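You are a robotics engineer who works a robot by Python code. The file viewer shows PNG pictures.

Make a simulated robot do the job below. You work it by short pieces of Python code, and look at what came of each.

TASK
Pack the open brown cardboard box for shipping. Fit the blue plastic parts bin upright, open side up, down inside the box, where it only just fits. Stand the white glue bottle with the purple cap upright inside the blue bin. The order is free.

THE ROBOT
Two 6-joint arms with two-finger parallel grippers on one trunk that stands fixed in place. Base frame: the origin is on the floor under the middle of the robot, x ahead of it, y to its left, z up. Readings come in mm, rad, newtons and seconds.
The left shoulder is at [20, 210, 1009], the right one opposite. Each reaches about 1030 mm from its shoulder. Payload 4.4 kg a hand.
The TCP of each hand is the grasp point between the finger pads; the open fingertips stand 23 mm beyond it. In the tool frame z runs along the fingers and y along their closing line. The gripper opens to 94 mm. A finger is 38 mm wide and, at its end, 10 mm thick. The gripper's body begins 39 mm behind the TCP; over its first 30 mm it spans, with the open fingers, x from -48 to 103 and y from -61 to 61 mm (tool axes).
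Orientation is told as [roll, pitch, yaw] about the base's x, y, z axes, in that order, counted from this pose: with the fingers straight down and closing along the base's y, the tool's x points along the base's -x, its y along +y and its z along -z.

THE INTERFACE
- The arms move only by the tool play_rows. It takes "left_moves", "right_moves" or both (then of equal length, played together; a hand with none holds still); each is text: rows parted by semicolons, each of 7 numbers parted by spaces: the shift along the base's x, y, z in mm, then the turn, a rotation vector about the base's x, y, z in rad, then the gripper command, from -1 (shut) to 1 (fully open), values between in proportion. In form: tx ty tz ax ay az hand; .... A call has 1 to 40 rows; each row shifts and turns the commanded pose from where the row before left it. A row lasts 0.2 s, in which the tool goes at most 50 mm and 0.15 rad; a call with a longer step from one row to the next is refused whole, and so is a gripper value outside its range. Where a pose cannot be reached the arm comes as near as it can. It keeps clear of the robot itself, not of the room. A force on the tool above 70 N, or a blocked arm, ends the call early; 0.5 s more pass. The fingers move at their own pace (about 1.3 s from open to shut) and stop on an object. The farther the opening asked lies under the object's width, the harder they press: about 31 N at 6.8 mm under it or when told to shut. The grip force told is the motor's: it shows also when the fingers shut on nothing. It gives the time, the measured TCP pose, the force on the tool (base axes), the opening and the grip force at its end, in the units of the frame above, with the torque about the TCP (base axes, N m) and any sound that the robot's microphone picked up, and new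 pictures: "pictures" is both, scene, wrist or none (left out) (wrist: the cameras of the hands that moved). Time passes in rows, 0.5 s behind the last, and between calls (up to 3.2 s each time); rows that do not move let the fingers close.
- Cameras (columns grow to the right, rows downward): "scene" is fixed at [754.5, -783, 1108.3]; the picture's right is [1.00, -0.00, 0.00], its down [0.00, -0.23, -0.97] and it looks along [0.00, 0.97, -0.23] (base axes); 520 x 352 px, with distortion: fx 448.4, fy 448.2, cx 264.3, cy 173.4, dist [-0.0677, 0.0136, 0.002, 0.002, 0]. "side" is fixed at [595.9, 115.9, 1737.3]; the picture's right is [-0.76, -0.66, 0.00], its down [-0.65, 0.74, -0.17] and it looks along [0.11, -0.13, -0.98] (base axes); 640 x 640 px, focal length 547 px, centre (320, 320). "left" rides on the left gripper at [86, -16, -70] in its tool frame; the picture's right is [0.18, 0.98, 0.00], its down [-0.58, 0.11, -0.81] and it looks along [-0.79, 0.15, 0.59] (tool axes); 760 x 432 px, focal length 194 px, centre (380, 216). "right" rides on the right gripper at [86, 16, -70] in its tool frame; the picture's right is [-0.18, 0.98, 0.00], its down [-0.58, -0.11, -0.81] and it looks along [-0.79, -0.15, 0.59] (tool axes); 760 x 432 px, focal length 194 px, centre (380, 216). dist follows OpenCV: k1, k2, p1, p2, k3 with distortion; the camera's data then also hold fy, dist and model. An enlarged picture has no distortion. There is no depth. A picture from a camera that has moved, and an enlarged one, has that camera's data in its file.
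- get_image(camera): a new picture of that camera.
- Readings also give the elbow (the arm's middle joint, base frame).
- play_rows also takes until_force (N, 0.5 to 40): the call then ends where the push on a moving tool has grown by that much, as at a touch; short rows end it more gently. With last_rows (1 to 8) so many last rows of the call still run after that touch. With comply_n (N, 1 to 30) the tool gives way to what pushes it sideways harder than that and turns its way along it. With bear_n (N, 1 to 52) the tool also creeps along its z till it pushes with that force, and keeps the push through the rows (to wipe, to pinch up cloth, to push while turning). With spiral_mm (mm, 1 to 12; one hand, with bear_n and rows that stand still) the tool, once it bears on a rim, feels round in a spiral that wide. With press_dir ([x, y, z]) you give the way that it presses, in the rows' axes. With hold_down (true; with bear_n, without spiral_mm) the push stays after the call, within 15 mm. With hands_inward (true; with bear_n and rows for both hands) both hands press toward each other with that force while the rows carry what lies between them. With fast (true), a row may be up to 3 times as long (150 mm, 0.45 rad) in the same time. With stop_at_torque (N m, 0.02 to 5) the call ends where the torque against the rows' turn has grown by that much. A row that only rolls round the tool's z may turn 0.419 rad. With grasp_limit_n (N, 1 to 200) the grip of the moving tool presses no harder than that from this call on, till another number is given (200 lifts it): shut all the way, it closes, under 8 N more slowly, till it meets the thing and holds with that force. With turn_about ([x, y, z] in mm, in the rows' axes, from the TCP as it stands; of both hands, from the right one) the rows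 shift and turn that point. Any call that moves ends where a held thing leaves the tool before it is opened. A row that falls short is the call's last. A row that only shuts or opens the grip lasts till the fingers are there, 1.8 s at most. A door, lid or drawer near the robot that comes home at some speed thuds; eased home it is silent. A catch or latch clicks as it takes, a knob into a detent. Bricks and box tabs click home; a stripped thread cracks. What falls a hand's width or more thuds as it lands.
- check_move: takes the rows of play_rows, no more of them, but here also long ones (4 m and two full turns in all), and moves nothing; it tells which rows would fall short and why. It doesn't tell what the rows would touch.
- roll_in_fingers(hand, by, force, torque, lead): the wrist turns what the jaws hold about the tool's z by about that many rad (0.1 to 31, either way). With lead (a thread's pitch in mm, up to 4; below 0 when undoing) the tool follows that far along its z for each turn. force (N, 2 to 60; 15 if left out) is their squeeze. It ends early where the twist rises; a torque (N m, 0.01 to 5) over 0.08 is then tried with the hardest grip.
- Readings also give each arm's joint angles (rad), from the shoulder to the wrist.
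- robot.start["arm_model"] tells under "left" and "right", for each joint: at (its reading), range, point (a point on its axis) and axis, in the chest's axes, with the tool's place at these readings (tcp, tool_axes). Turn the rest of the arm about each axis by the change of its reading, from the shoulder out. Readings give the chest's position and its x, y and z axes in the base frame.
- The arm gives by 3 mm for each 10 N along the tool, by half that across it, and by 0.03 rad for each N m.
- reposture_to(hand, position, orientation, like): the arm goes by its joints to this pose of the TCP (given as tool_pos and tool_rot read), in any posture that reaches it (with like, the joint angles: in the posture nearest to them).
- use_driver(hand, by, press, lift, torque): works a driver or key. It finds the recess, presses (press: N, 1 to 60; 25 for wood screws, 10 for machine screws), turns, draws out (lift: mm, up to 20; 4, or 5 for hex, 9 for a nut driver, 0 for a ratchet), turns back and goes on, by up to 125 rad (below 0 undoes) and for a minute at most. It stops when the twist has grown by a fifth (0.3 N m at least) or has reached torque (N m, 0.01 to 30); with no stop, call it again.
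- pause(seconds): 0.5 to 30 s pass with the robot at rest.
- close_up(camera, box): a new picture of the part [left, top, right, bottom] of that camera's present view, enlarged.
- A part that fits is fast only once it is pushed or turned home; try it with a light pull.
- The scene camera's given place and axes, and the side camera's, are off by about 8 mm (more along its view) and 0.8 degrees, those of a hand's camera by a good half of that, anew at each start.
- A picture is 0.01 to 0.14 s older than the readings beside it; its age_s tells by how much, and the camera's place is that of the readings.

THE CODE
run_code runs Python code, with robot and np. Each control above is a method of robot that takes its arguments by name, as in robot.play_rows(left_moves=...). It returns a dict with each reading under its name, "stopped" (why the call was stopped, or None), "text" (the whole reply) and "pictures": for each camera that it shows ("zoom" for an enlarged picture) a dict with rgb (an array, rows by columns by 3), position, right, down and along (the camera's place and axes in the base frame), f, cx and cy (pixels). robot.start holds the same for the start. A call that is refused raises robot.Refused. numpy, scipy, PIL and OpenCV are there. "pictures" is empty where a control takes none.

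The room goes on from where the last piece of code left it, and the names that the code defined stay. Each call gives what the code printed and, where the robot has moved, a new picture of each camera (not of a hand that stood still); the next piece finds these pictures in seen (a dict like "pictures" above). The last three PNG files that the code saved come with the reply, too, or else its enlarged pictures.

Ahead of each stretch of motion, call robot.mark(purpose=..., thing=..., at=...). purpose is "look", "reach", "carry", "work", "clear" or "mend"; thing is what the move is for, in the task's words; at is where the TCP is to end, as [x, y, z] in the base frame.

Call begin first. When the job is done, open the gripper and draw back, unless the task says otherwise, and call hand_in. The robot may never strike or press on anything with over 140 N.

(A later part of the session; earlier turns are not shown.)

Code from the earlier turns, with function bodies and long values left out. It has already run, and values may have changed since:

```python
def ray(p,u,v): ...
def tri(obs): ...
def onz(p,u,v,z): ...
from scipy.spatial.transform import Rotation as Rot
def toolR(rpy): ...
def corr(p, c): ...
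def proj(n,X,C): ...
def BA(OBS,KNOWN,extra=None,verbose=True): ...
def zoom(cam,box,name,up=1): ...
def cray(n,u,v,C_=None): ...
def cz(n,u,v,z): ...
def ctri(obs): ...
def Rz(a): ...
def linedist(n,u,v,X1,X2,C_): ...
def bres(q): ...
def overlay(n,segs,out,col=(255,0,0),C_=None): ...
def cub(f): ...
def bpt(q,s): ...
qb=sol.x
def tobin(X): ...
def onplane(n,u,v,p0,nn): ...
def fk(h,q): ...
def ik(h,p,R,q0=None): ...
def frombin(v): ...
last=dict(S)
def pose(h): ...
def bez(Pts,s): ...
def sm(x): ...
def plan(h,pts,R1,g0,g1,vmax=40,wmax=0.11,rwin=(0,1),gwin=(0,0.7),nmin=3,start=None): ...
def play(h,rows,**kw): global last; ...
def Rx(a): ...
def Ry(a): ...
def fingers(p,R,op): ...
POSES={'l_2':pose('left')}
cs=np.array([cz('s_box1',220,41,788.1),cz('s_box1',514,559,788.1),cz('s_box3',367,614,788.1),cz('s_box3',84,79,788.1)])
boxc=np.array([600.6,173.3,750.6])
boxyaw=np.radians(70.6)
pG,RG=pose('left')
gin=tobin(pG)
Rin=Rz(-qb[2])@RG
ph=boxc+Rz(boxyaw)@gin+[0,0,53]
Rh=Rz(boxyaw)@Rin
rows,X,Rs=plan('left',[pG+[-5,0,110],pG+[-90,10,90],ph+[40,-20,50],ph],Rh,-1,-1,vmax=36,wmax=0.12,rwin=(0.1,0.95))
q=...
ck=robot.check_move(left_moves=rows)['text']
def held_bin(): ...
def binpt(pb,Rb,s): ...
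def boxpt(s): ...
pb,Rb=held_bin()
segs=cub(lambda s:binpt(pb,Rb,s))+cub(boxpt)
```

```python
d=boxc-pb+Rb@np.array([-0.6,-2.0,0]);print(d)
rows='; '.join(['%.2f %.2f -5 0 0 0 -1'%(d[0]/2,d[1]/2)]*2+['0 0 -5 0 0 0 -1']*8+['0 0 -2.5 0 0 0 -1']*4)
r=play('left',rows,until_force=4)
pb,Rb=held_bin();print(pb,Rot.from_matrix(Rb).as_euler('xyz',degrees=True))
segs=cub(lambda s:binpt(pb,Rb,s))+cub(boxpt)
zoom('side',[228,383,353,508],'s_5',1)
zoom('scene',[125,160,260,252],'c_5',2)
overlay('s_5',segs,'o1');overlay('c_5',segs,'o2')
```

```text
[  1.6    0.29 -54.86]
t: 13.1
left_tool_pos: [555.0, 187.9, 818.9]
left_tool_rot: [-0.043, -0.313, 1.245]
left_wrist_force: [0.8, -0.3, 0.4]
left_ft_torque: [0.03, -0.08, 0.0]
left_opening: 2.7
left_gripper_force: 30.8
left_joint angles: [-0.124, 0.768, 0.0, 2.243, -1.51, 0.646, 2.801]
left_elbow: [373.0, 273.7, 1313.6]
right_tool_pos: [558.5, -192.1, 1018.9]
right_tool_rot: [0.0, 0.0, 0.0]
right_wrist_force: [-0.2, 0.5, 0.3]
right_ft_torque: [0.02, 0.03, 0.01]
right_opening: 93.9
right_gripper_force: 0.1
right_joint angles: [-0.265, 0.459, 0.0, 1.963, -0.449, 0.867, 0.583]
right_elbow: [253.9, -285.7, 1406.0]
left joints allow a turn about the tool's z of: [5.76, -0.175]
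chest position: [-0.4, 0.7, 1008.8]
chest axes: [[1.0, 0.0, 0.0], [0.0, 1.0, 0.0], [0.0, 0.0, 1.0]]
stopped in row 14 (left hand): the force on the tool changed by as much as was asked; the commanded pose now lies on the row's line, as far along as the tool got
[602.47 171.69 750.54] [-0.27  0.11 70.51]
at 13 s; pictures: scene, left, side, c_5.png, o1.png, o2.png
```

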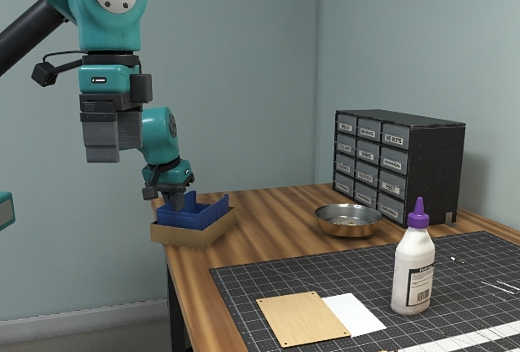

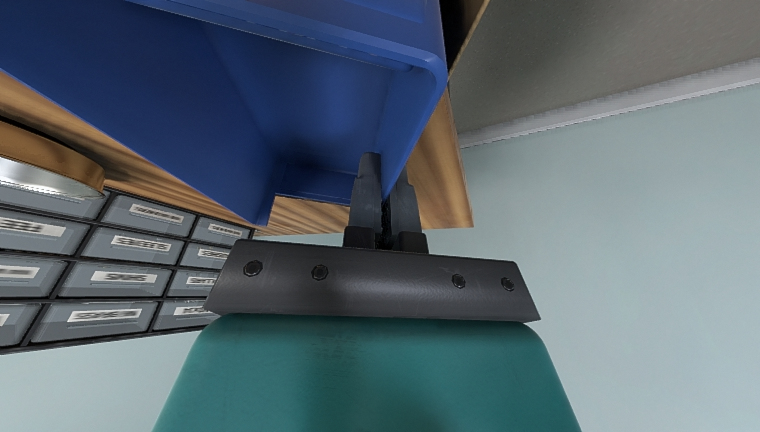

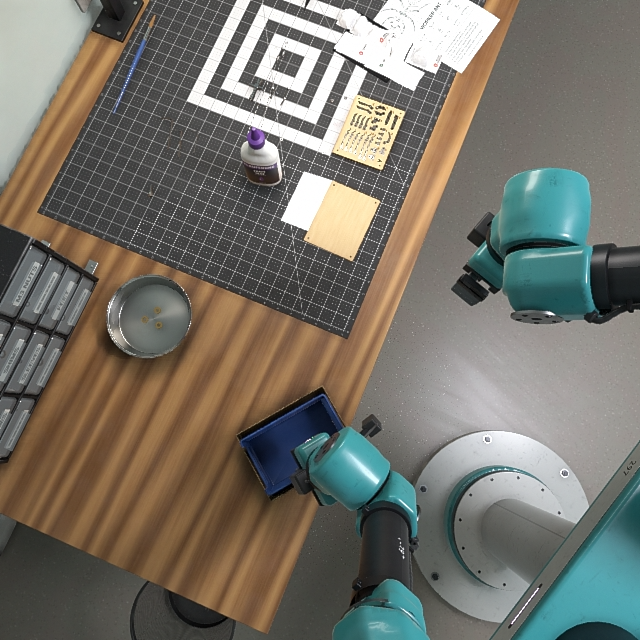

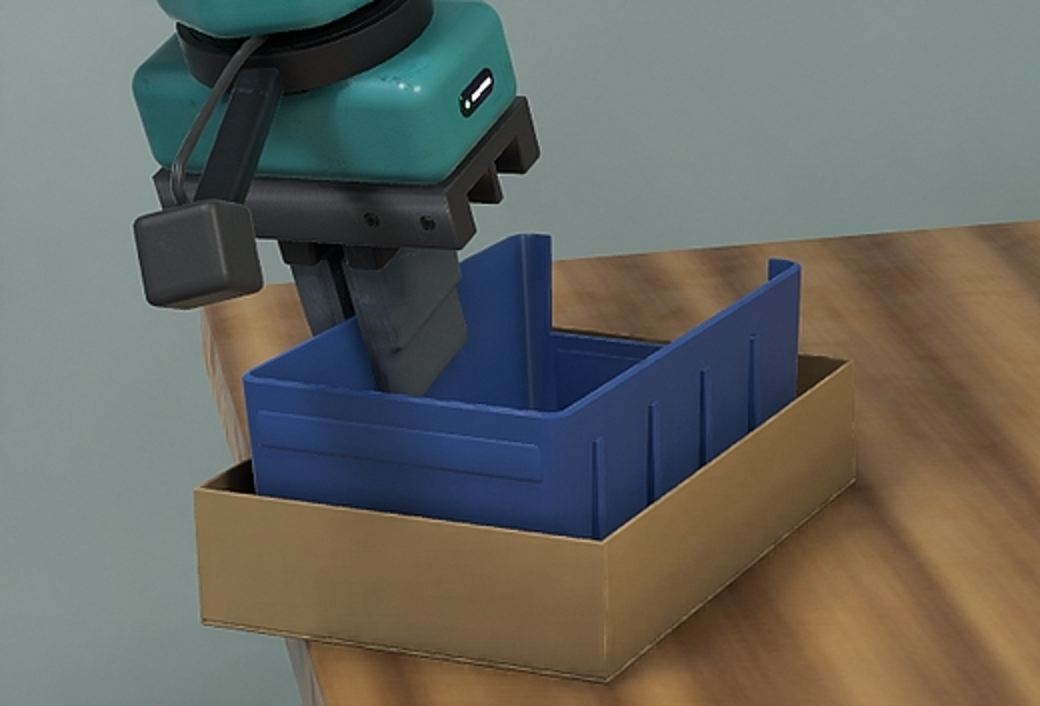

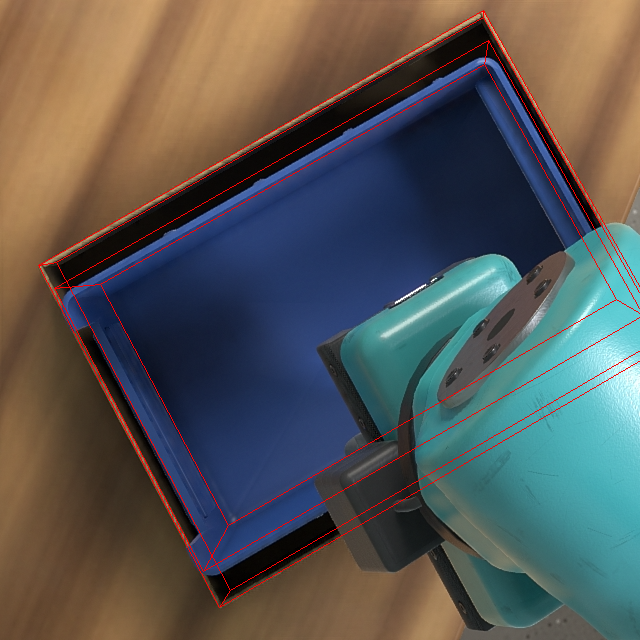

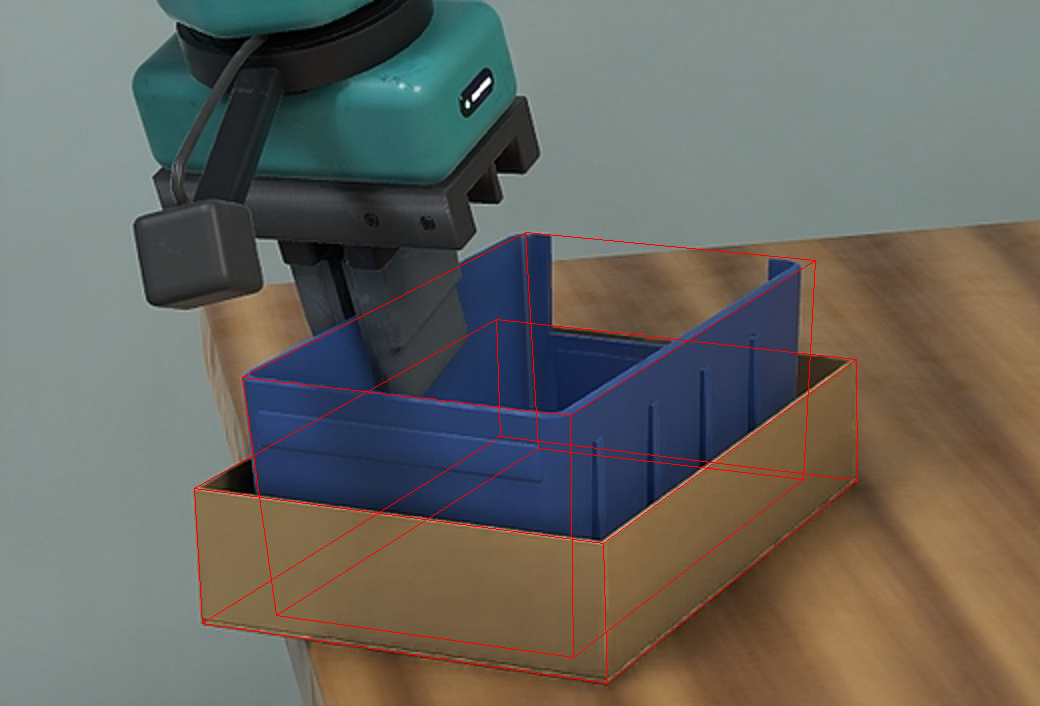

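```python
p0,Ra=pose('left');park=np.array([570,390,975.])
rows,X,Rs=plan('left',[p0+[0,-15,130],p0+[0,30,150],park],Ra,-0.72,1,vmax=40,gwin=(0.05,0.9))
rows='0 0 0 0 0 0 -0.72; '+rows
print(X.round(0))
q=last['left_joint angles']
for x,R in list(zip(X,Rs))[::2]:
    q,e=ik('left',x,R,q);print(q,e)
ck=robot.check_move(left_moves=rows)['text'];print(ck)
if ck.startswith('every row'):
    robot.mark(purpose='clear',thing='blue plastic parts bin',at=park.tolist())
    r=play('left',rows)
for tilt in (45,50,55):
  for hd in (-10,3):
    Rb_=toolR([0,-np.radians(tilt),np.radians(hd)]);pc=np.array([974,-158.4,907])
    p0,Ra=pose('right');q=None
    rv=Rot.from_matrix(Rb_@Ra.T).as_rotvec();m=9
    for s in np.linspace(0,1,12):
        q,e=ik('right',p0+(pc-p0)*s,Rot.from_rotvec(rv*s).as_matrix()@Ra,q);m=min(m,abs(q[5]))
    print(tilt,hd,'grasp',q,e,round(m,2));qg=q
    for dy in (0,15,30):
        q=qg;m=9
        for s in np.linspace(0,1,12):
            q,e=ik('right',pc+(np.array([597,171,1000])-pc)*s,Rz(np.radians(dy)*s)@Rb_,q);m=min(m,abs(q[5]))
        q2,e2=ik('right',np.array([597,171,910]),Rz(np.radians(dy))@Rb_,q)
        print('    ',dy,q,e,q2,e2,round(m,2))
```

```text
[[555. 188. 819.]
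 [555. 187. 831.]
 [555. 185. 853.]
 [555. 186. 883.]
 [556. 195. 916.]
 [557. 220. 944.]
 [559. 255. 960.]
 [562. 292. 968.]
 [565. 326. 971.]
 [567. 356. 973.]
 [569. 378. 975.]
 [570. 390. 975.]]
[-0.13  0.77  0.    2.24 -1.5   0.64  2.79] 0.0
[-0.17  0.71  0.    2.24 -1.38  0.66  2.69] 0.0
[-0.22  0.6   0.    2.21 -1.17  0.71  2.49] 0.0
[-0.15  0.49  0.    2.18 -1.08  0.75  2.29] 0.0
[-0.03  0.44  0.    2.14 -1.08  0.74  2.13] 0.0
[ 0.06  0.42  0.    2.1  -1.07  0.72  2.02] 0.0
every row is in reach
t: 16.2
left_tool_pos: [570.9, 390.6, 974.2]
left_tool_rot: [-0.038, -0.317, 1.243]
left_wrist_force: [-0.1, 0.0, -0.5]
left_ft_torque: [-0.04, -0.02, 0.02]
left_opening: 93.9
left_gripper_force: 0.1
left_joint angles: [0.082, 0.424, 0.0, 2.087, -1.066, 0.721, 1.993]
left_elbow: [250.3, 367.1, 1385.9]
right_tool_pos: [558.6, -192.1, 1018.9]
right_tool_rot: [0.0, 0.0, 0.0]
right_wrist_force: [-0.1, -0.8, 1.1]
right_ft_torque: [0.01, 0.01, -0.03]
right_opening: 93.9
right_gripper_force: 0.0
right_joint angles: [-0.265, 0.459, 0.0, 1.963, -0.449, 0.867, 0.583]
right_elbow: [253.9, -285.7, 1406.0]
left joints allow a turn about the tool's z of: [4.887, -0.873]
chest position: [-0.4, 0.7, 1008.8]
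chest axes: [[1.0, 0.0, 0.0], [0.0, 1.0, 0.0], [0.0, 0.0, 1.0]]
45 -10 grasp [-0.13  1.29  0.    0.8  -1.11  0.52  1.01] 0.0 0.5
     0 [-0.74  0.85  0.    1.92 -1.61  0.82  2.22] 0.0 [-0.68  0.98  0.    1.95 -1.82  0.83  2.43] 0.0 0.48
     15 [-0.67  0.81  0.    1.99 -1.86  0.65  2.19] 0.0 [-0.6   0.94  0.    2.   -2.11  0.7   2.42] 0.0 0.46
     30 [-0.59  0.78  0.    2.01 -2.14  0.47  2.17] 0.0 [-0.52  0.92  0.    2.01 -2.42  0.55  2.42] 0.0 0.41
45 3 grasp [-0.12  1.27  0.    0.78 -0.8   0.42  0.55] 0.0 0.4
     0 [-0.68  0.81  0.    1.98 -1.83  0.68  2.19] 0.0 [-0.61  0.95  0.    2.   -2.07  0.72  2.42] 0.0 0.31
     15 [-0.61  0.78  0.    2.01 -2.1   0.5   2.17] 0.0 [-0.53  0.92  0.    2.01 -2.38  0.57  2.42] 0.0 0.28
     30 [-0.52  0.76  0.    1.98 -2.43  0.3   2.22] 0.0 [-0.45  0.9   0.    1.97 -2.74  0.4   2.47] 0.0 0.22
50 -10 grasp [-0.1   1.25  0.    0.93 -1.46  0.43  1.35] 0.0 0.43
     0 [-0.73  0.86  0.    1.95 -1.74  0.88  2.32] 0.0 [-0.67  0.99  0.    1.97 -1.92  0.91  2.52] 0.0 0.43
     15 [-0.66  0.81  0.    2.01 -2.02  0.72  2.32] 0.0 [-0.59  0.95  0.    2.02 -2.23  0.78  2.52] 0.0 0.43
     30 [-0.57  0.78  0.    2.02 -2.34  0.54  2.34] 0.0 [-0.51  0.93  0.    2.02 -2.56  0.64  2.53] 0.0 0.41
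50 3 grasp [-0.08  1.23  0.    0.95 -1.25  0.26  0.99] 0.0 0.26
     0 [-0.67  0.82  0.    2.   -1.98  0.74  2.32] 0.0 [-0.61  0.96  0.    2.01 -2.19  0.8   2.52] 0.0 0.25
     15 [-0.59  0.78  0.    2.03 -2.29  0.56  2.33] 0.0 [-0.52  0.93  0.    2.02 -2.51  0.66  2.53] 0.0 0.23
     30 [-0.5   0.77  0.    1.98 -2.68  0.36  2.44] 0.0 [-0.44  0.91  0.    1.98 -2.86  0.48  2.58] 2.6 0.2
55 -10 grasp [-0.07  1.24  0.    1.   -1.81  0.41  1.67] 0.0 0.41
     0 [-0.73  0.87  0.    1.97 -1.84  0.95  2.41] 0.0 [-0.67  1.01  0.    1.98 -2.    0.99  2.59] 0.0 0.41
     15 [-0.65  0.82  0.    2.03 -2.15  0.79  2.42] 0.0 [-0.59  0.97  0.    2.03 -2.32  0.87  2.59] 0.0 0.41
     30 [-0.56  0.79  0.    2.04 -2.49  0.62  2.47] 0.0 [-0.5   0.94  0.    2.03 -2.66  0.73  2.61] 0.0 0.41
55 3 grasp [-0.02  1.21  0.    1.02 -1.92  0.18  1.62] 0.0 0.18
     0 [-0.66  0.83  0.    2.02 -2.1   0.81  2.42] 0.0 [-0.6   0.97  0.    2.03 -2.28  0.89  2.59] 0.0 0.18
     15 [-0.57  0.79  0.    2.04 -2.44  0.64  2.46] 0.0 [-0.51  0.94  0.    2.04 -2.61  0.75  2.61] 0.0 0.18
     30 [-0.48  0.77  0.    1.99 -2.85  0.44  2.59] 0.0 [-0.46  0.92  0.    2.   -2.86  0.58  2.6 ] 16.4 0.18
at 16 s; pictures: scene, left, side
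```

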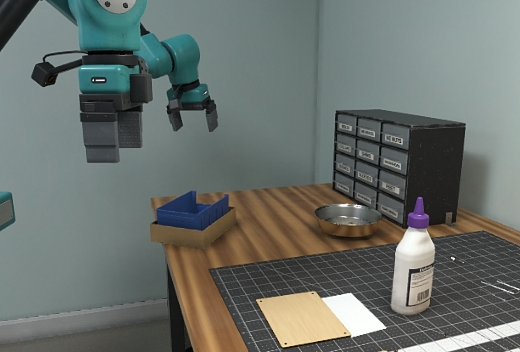

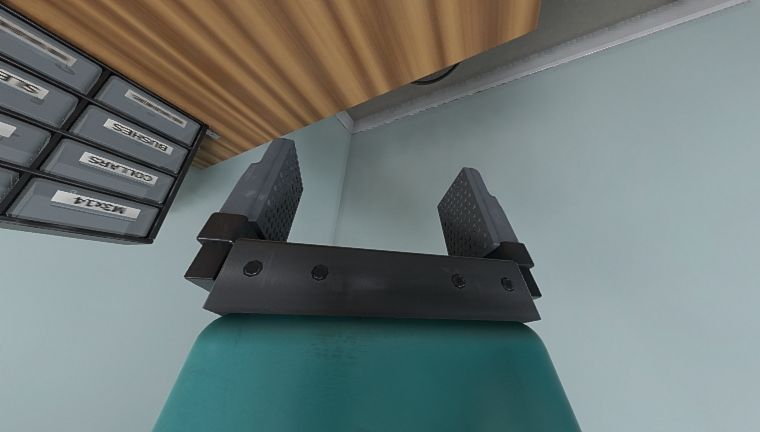

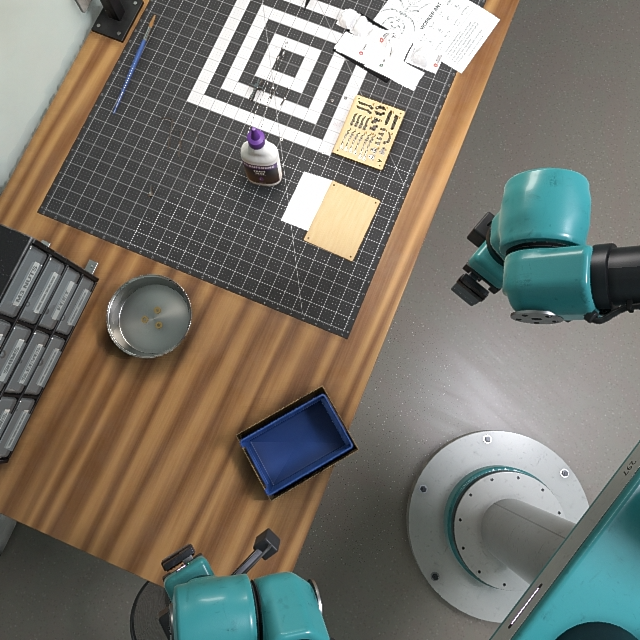

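```python
hd=np.radians(-7);Rc=toolR([0,-np.radians(45),hd])
pc=np.array([978,-158.4,906.5])-2.5*np.array([np.cos(hd),np.sin(hd),0]);pre=pc-55*Rc[:,2]
rows,X,Rs=plan('right',[pre-100*Rc[:,2]+[-60,0,0],pre],Rc,1,0.3,vmax=42)
print(pc,pre,len(X))
ck=robot.check_move(right_moves=rows+'; %.1f %.1f %.1f 0 0 0 0.3'%tuple(pc-pre))['text'];print(ck)
if ck.startswith('every row'):
    robot.mark(purpose='reach',thing='white glue bottle with the purple cap',at=pc.round(1).tolist())
    r=play('right',rows)
    def circ(c,rad,n=24):
        q=[np.array(c)+rad*np.array([np.cos(a),np.sin(a),0]) for a in np.linspace(0,2*np.pi,n+1)];return list(zip(q[:-1],q[1:]))
    def botsegs(x,y,dz=0): return circ([x,y,884.5+dz],14.65)+circ([x,y,898.7+dz],14.65)+circ([x,y,926.3+dz],3.3)
    segs=botsegs(978,-158.4)+fingers(*pose('right'),last['right_opening'])
    zoom('right',[200,20,560,260],'r_6',2);zoom('scene',[330,140,470,250],'c_6',2);zoom('side',[220,90,340,210],'s_6')
    overlay('r_6',segs,'o1');overlay('c_6',segs,'o2');overlay('s_6',segs,'o3')
```

```text
[ 975.52 -158.1   906.5 ] [ 936.92 -153.36  945.39] 14
every row is in reach
t: 19.3
left_tool_pos: [570.7, 390.6, 974.0]
left_tool_rot: [-0.038, -0.317, 1.243]
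left_wrist_force: [0.1, -0.7, 0.8]
left_ft_torque: [0.0, 0.03, -0.02]
left_opening: 93.9
left_gripper_force: 0.1
left_joint angles: [0.082, 0.424, 0.0, 2.089, -1.068, 0.721, 1.997]
left_elbow: [252.5, 371.4, 1388.0]
right_tool_pos: [937.4, -153.8, 947.2]
right_tool_rot: [-0.002, -0.783, -0.121]
right_wrist_force: [-0.1, -0.3, 0.3]
right_ft_torque: [-0.02, 0.0, -0.02]
right_opening: 61.0
right_gripper_force: 0.1
right_joint angles: [-0.136, 1.11, 0.0, 1.105, -1.293, 0.45, 1.196]
right_elbow: [455.9, -213.0, 1190.5]
right joints allow a turn about the tool's z of: [1.745, -4.189]
chest position: [-0.4, 0.7, 1008.8]
chest axes: [[1.0, 0.0, 0.0], [0.0, 1.0, 0.0], [0.0, 0.0, 1.0]]
at 19 s; pictures: scene, right, side, o1.png, o2.png, o3.png
```

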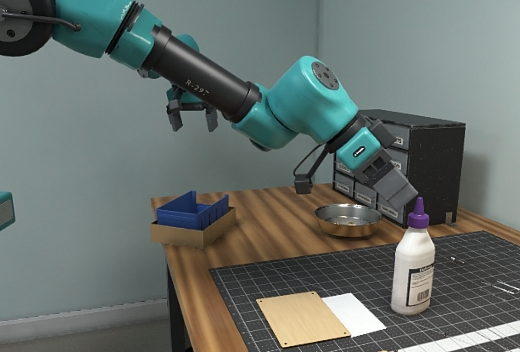

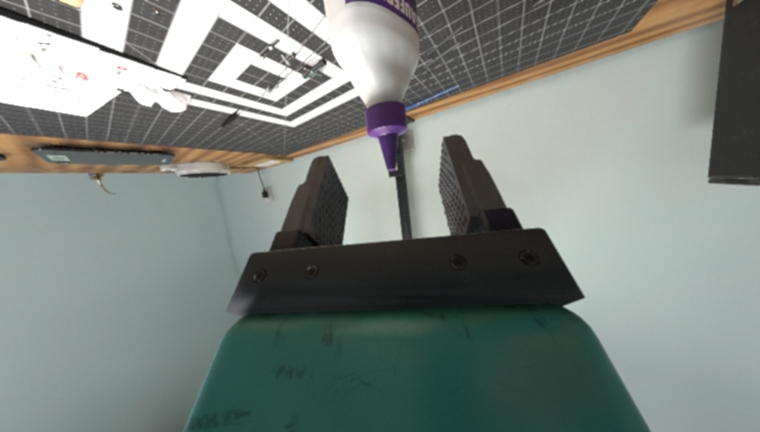

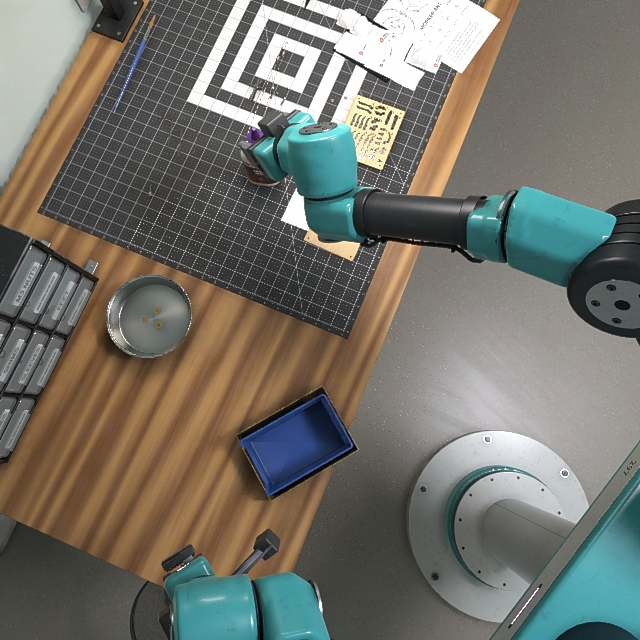

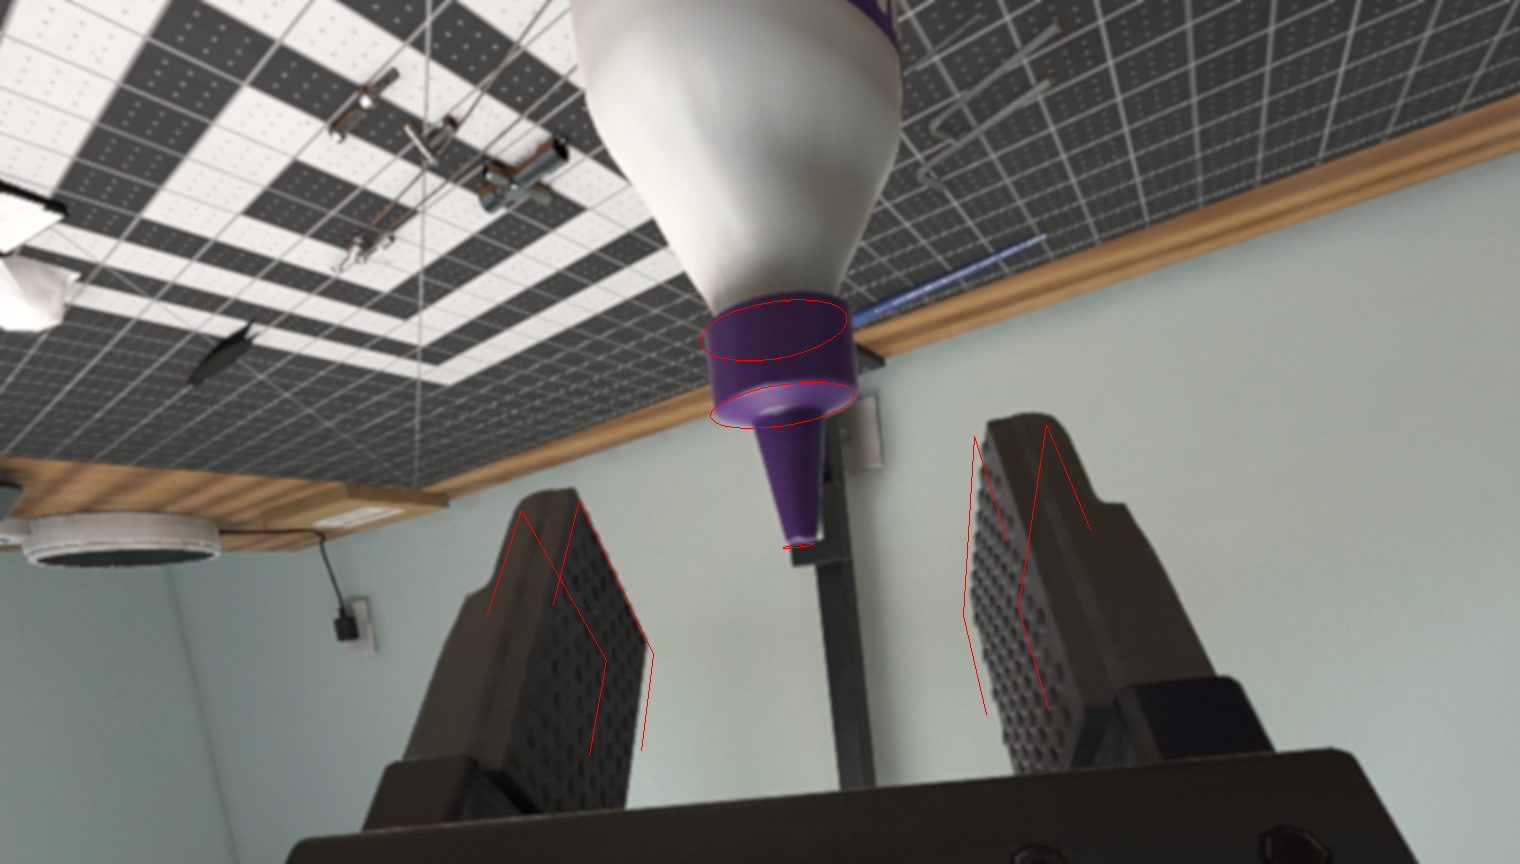

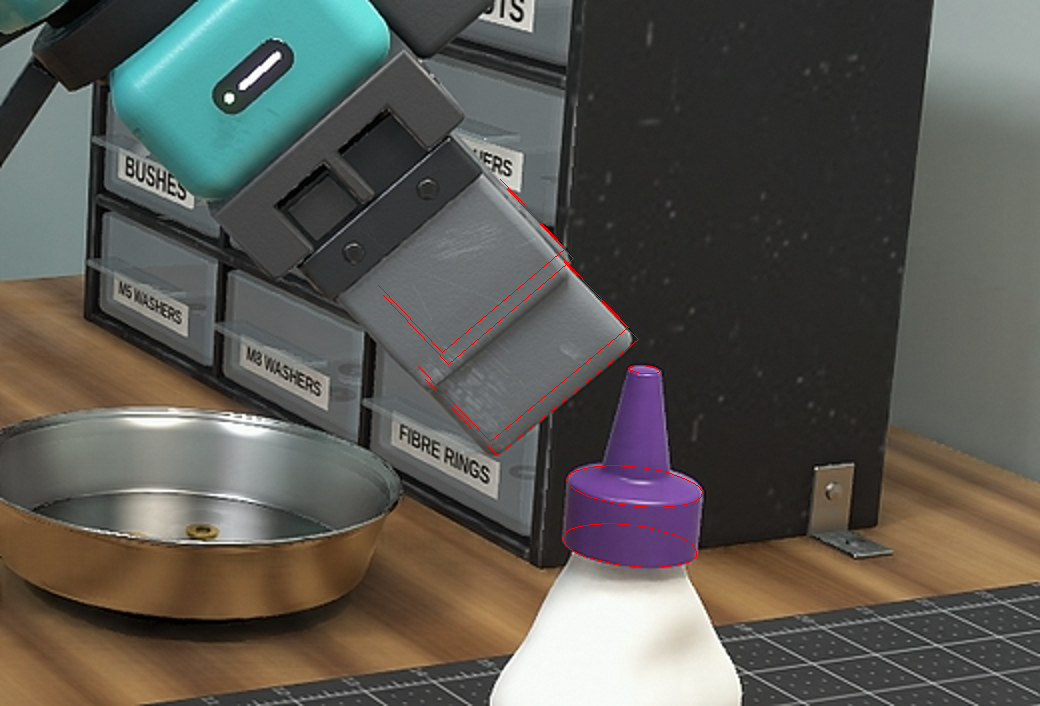

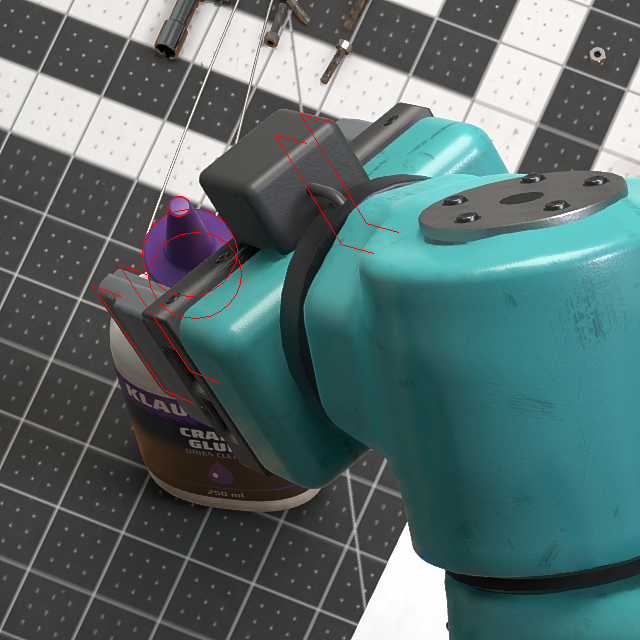

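```python
p0,Ra=pose('right')
rows,X,Rs=plan('right',[pc],None,0.3,0.1,vmax=17,start=(0.3*p0+0.7*pre,Ra))
r=play('right',rows+'; 0 0 0 0 0 0 -1')
segs=botsegs(978,-158.4)+fingers(*pose('right'),last['right_opening'])
zoom('right',[200,20,560,260],'r_7',2);zoom('scene',[320,180,520,325],'c_7',2)
overlay('c_7',segs,'o2')
```

```text
t: 21.4
left_tool_pos: [570.7, 390.6, 974.0]
left_tool_rot: [-0.038, -0.317, 1.243]
left_wrist_force: [-0.1, 0.4, -0.1]
left_ft_torque: [0.0, 0.03, 0.02]
left_opening: 93.9
left_gripper_force: 0.1
left_joint angles: [0.082, 0.424, 0.0, 2.089, -1.066, 0.721, 1.995]
left_elbow: [252.5, 371.4, 1388.0]
right_tool_pos: [976.0, -158.0, 906.8]
right_tool_rot: [0.001, -0.787, -0.121]
right_wrist_force: [0.5, -0.4, -0.4]
right_ft_torque: [-0.08, -0.02, 0.0]
right_opening: 28.9
right_gripper_force: 30.8
right_joint angles: [-0.127, 1.29, 0.0, 0.792, -1.056, 0.49, 0.922]
right_elbow: [472.8, -186.8, 1113.0]
right joints allow a turn about the tool's z of: [2.094, -3.84]
chest position: [-0.4, 0.7, 1008.8]
chest axes: [[1.0, 0.0, 0.0], [0.0, 1.0, 0.0], [0.0, 0.0, 1.0]]
at 21 s; pictures: scene, right, side, r_7.png, c_7.png, o2.png
```

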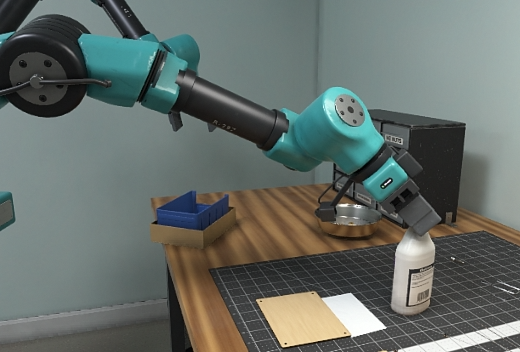

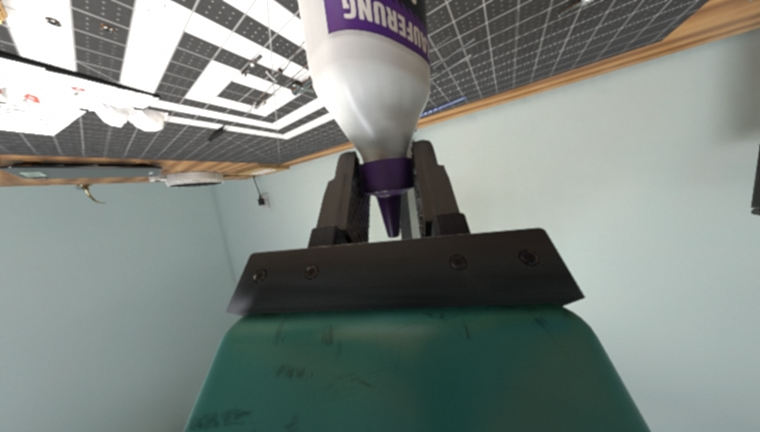

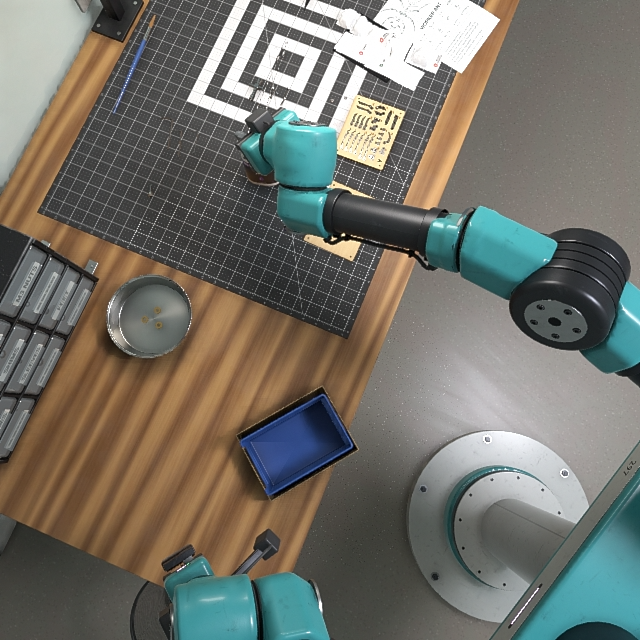

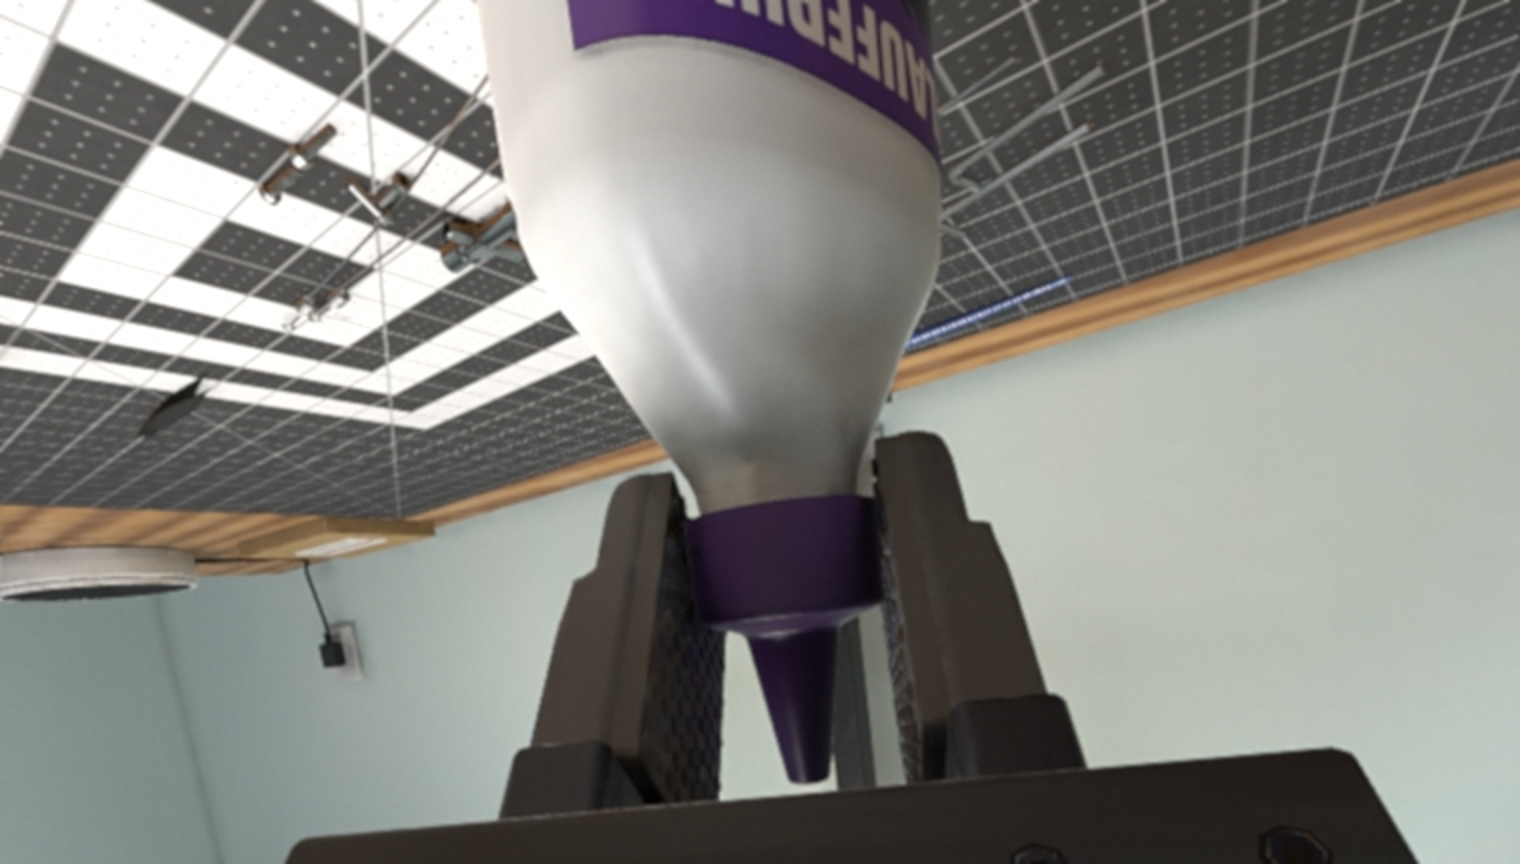

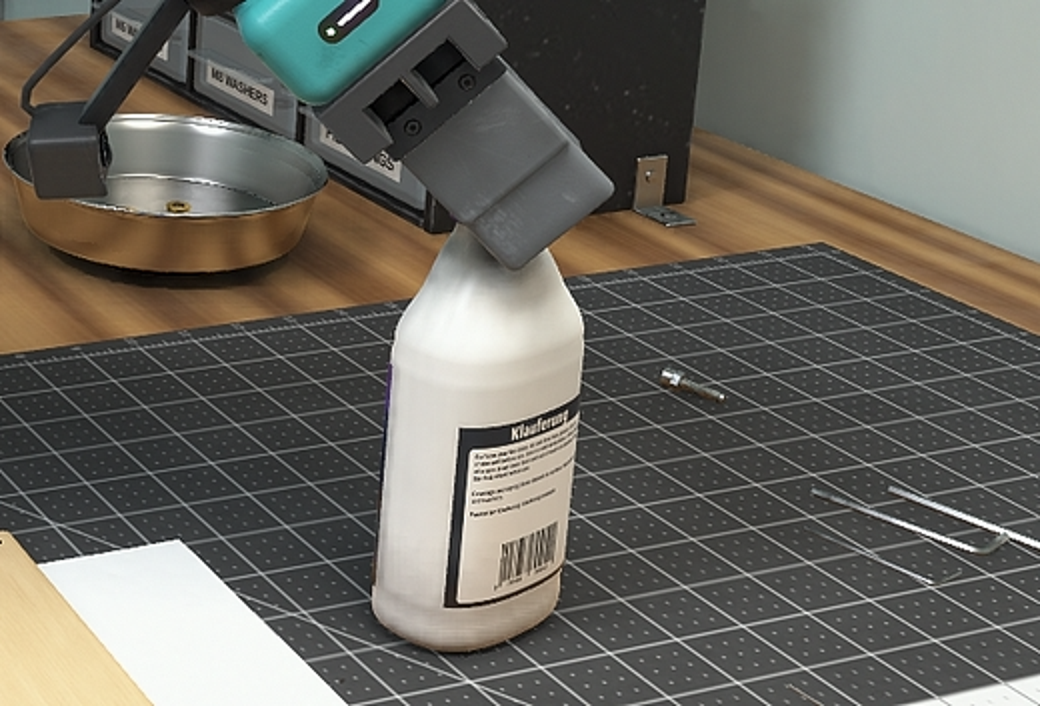

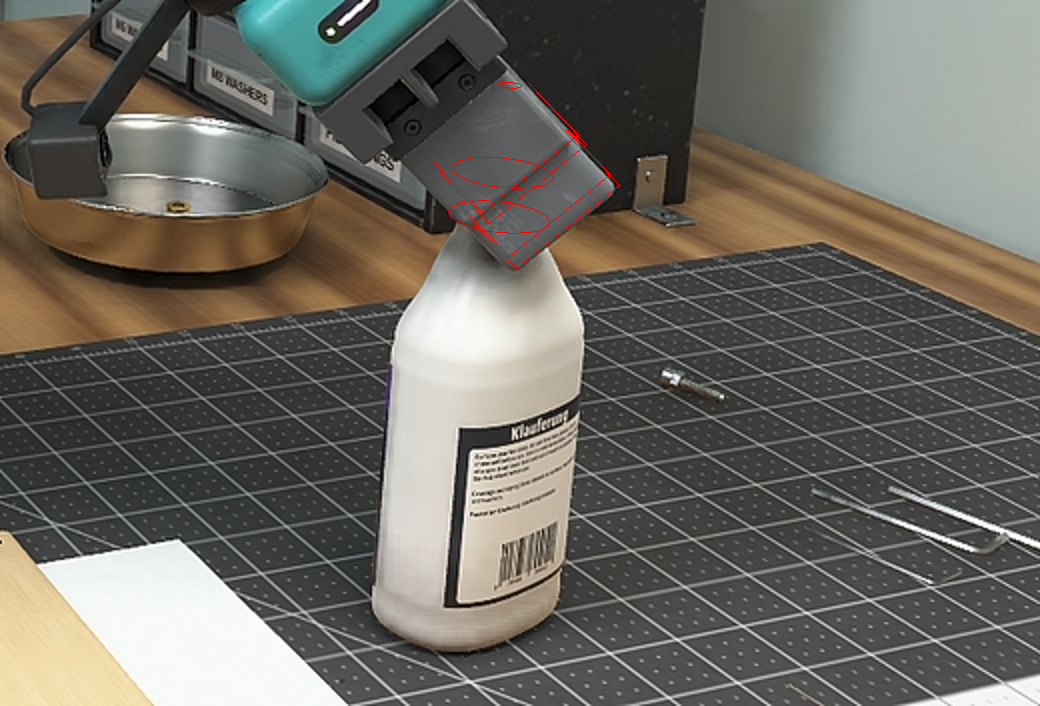

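```python
pB,RB=pose('right');offB=RB.T@(np.array([978,-158.4,751])-pB);axB=RB.T@np.array([0,0,1.])
Rp=Rz(np.radians(28))@RB
pp=np.array([602,172.5,753.6])-Rp@offB;hov=pp+[0,0,85]
rows,X,Rs=plan('right',[pB+[0,0,130],pB+[-90,60,125],hov+[45,-40,50],hov],Rp,-1,-1,vmax=36,wmax=0.1,rwin=(0.2,0.97))
print(pp,len(X));print(X.round(0))
ck=robot.check_move(right_moves=rows+'; 0 0 -90 0 0 0 -1')['text'];print(ck)
if ck.startswith('every row'):
    robot.mark(purpose='carry',thing='white glue bottle with the purple cap',at=pp.round(1).tolist())
    r=play('right',rows+'; 0 0 0 0 0 0 -1')
    p,R=pose('right');b=p+R@offB;print(b,R@axB)
    def ell(c,a,n=32):
        q=[np.array(c)+Rz(a)@np.array([34*np.cos(t),23*np.sin(t),0]) for t in np.linspace(0,2*np.pi,n+1)];return list(zip(q[:-1],q[1:]))
    segs=botsegs(b[0],b[1],b[2]-751)+ell(b,np.radians(66))+ell(b+[0,0,90],np.radians(66))
    zoom('right',[200,20,560,260],'r_8',1);zoom('scene',[85,90,325,255],'c_8',2);zoom('side',[228,383,368,523],'s_8')
    overlay('c_8',segs,'o2');overlay('s_8',segs,'o3');overlay('r_8',segs,'o1')
```

```text
[600.05 171.91 909.4 ] 23
[[ 976. -158.  907.]
 [ 976. -158.  916.]
 [ 975. -157.  930.]
 [ 972. -155.  947.]
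 [ 964. -149.  967.]
 [ 950. -139.  986.]
 [ 932. -124. 1000.]
 [ 909. -105. 1011.]
 [ 885.  -85. 1018.]
 [ 860.  -63. 1023.]
 [ 833.  -40. 1026.]
 [ 807.  -17. 1028.]
 [ 780.    7. 1029.]
 [ 754.   31. 1029.]
 [ 729.   53. 1028.]
 [ 705.   75. 1026.]
 [ 682.   96. 1023.]
 [ 662.  115. 1020.]
 [ 643.  132. 1016.]
 [ 628.  147. 1011.]
 [ 615.  158. 1005.]
 [ 606.  167.  999.]
 [ 600.  172.  994.]]
every row is in reach
t: 26.3
left_tool_pos: [570.7, 390.7, 973.9]
left_tool_rot: [-0.038, -0.317, 1.243]
left_wrist_force: [-0.5, -0.3, 0.1]
left_ft_torque: [0.01, 0.01, 0.0]
left_opening: 93.9
left_gripper_force: 0.1
left_joint angles: [0.082, 0.424, 0.0, 2.089, -1.066, 0.723, 1.995]
left_elbow: [252.5, 371.4, 1388.0]
right_tool_pos: [600.2, 173.1, 995.3]
right_tool_rot: [-0.003, -0.786, 0.369]
right_wrist_force: [0.6, 0.1, -2.3]
right_ft_torque: [0.0, 0.02, -0.02]
right_opening: 28.9
right_gripper_force: 30.5
right_joint angles: [-0.586, 0.787, 0.0, 1.998, -2.168, 0.463, 2.18]
right_elbow: [319.6, -128.1, 1357.6]
right joints allow a turn about the tool's z of: [0.698, -5.061]
chest position: [-0.4, 0.7, 1008.8]
chest axes: [[1.0, 0.0, 0.0], [0.0, 1.0, 0.0], [0.0, 0.0, 1.0]]
[602.17 173.22 839.5 ] [-0.  0.  1.]
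at 26 s; pictures: scene, right, side, o2.png, o3.png, o1.png
```

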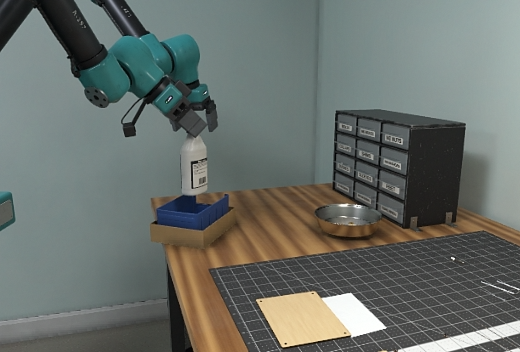

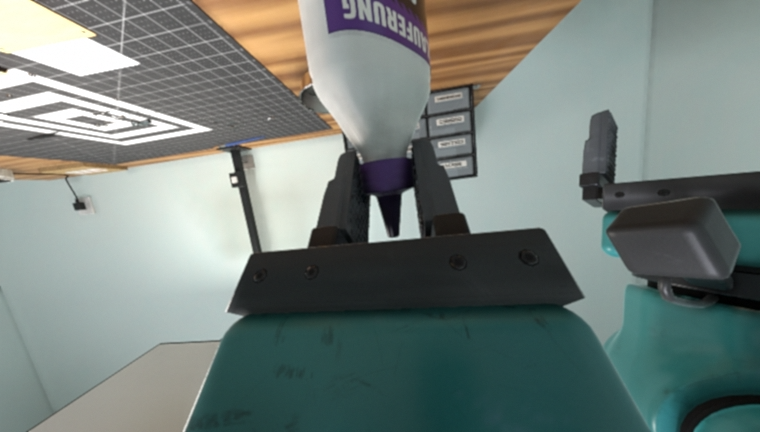

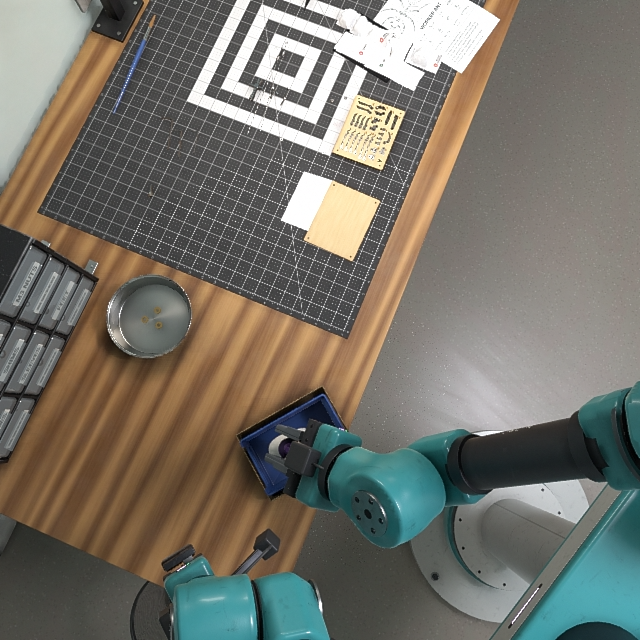

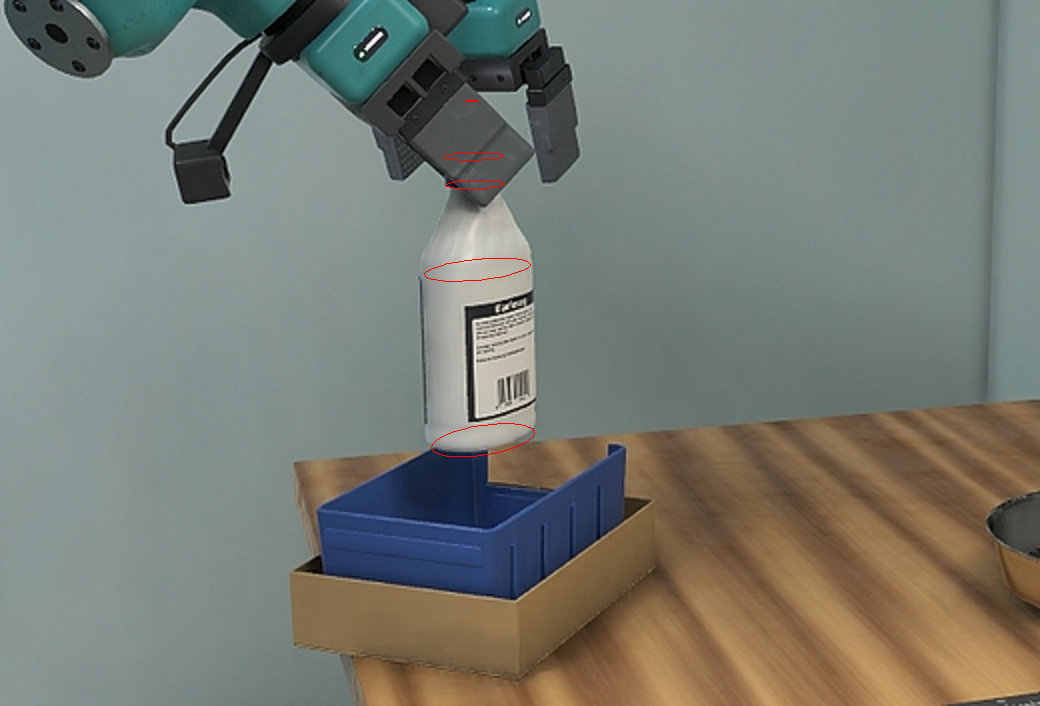

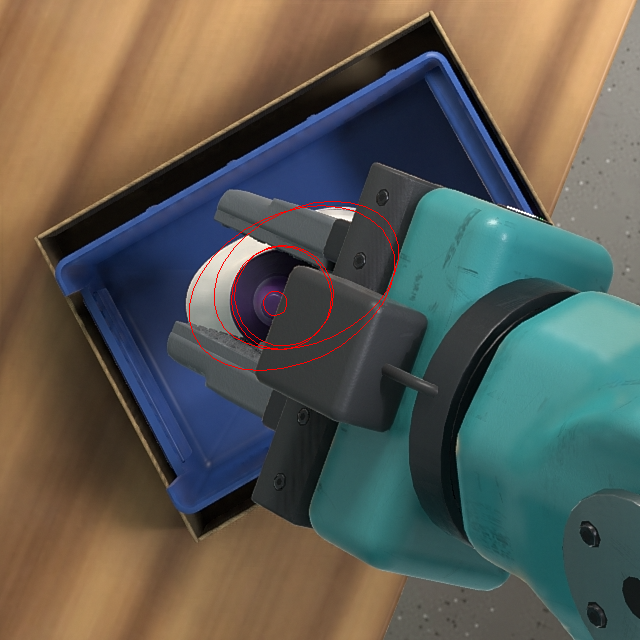

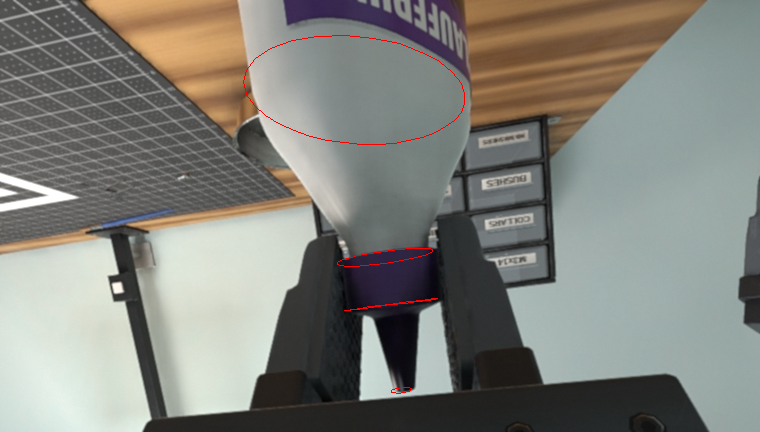

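```python
r=robot.play_rows(right_moves='; '.join('0 0 %d 0 0 0 -1'%z for z in(-9,-17,-20,-16,-8)));last.update(r);print(r['stopped'],r['right_tool_pos'],r['right_wrist_force'])
if not r['stopped']:
    r=play('right','; '.join(['0 0 -4 0 0 0 -1']*2+['0 0 -2.5 0 0 0 -1']*6),until_force=4)
p,R=pose('right');b=p+R@offB;print(b,R@axB)
zoom('scene',[85,110,295,255],'c_9',2);
```

```text
None [601.3, 172.1, 923.7] [0.4, -0.2, -3.1]
t: 29.4
left_tool_pos: [570.7, 390.6, 973.9]
left_tool_rot: [-0.038, -0.317, 1.243]
left_wrist_force: [0.3, 0.2, 0.3]
left_ft_torque: [-0.01, -0.02, 0.03]
left_opening: 93.9
left_gripper_force: 0.2
left_joint angles: [0.082, 0.424, 0.0, 2.089, -1.066, 0.721, 1.995]
left_elbow: [252.5, 371.4, 1388.0]
right_tool_pos: [601.3, 171.3, 909.7]
right_tool_rot: [-0.003, -0.786, 0.369]
right_wrist_force: [-0.6, 0.2, -2.7]
right_ft_torque: [-0.02, 0.0, -0.02]
right_opening: 28.9
right_gripper_force: 31.0
right_joint angles: [-0.515, 0.92, 0.0, 1.997, -2.44, 0.536, 2.412]
right_elbow: [364.9, -111.9, 1311.1]
right joints allow a turn about the tool's z of: [0.524, -5.411]
chest position: [-0.4, 0.7, 1008.8]
chest axes: [[1.0, 0.0, 0.0], [0.0, 1.0, 0.0], [0.0, 0.0, 1.0]]
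stopped in row 7 (right hand): the force on the tool changed by as much as was asked; the commanded pose now lies on the row's line, as far along as the tool got
[603.27 171.42 753.9 ] [-0.  0.  1.]
at 29 s; pictures: scene, right, side, c_9.png
```

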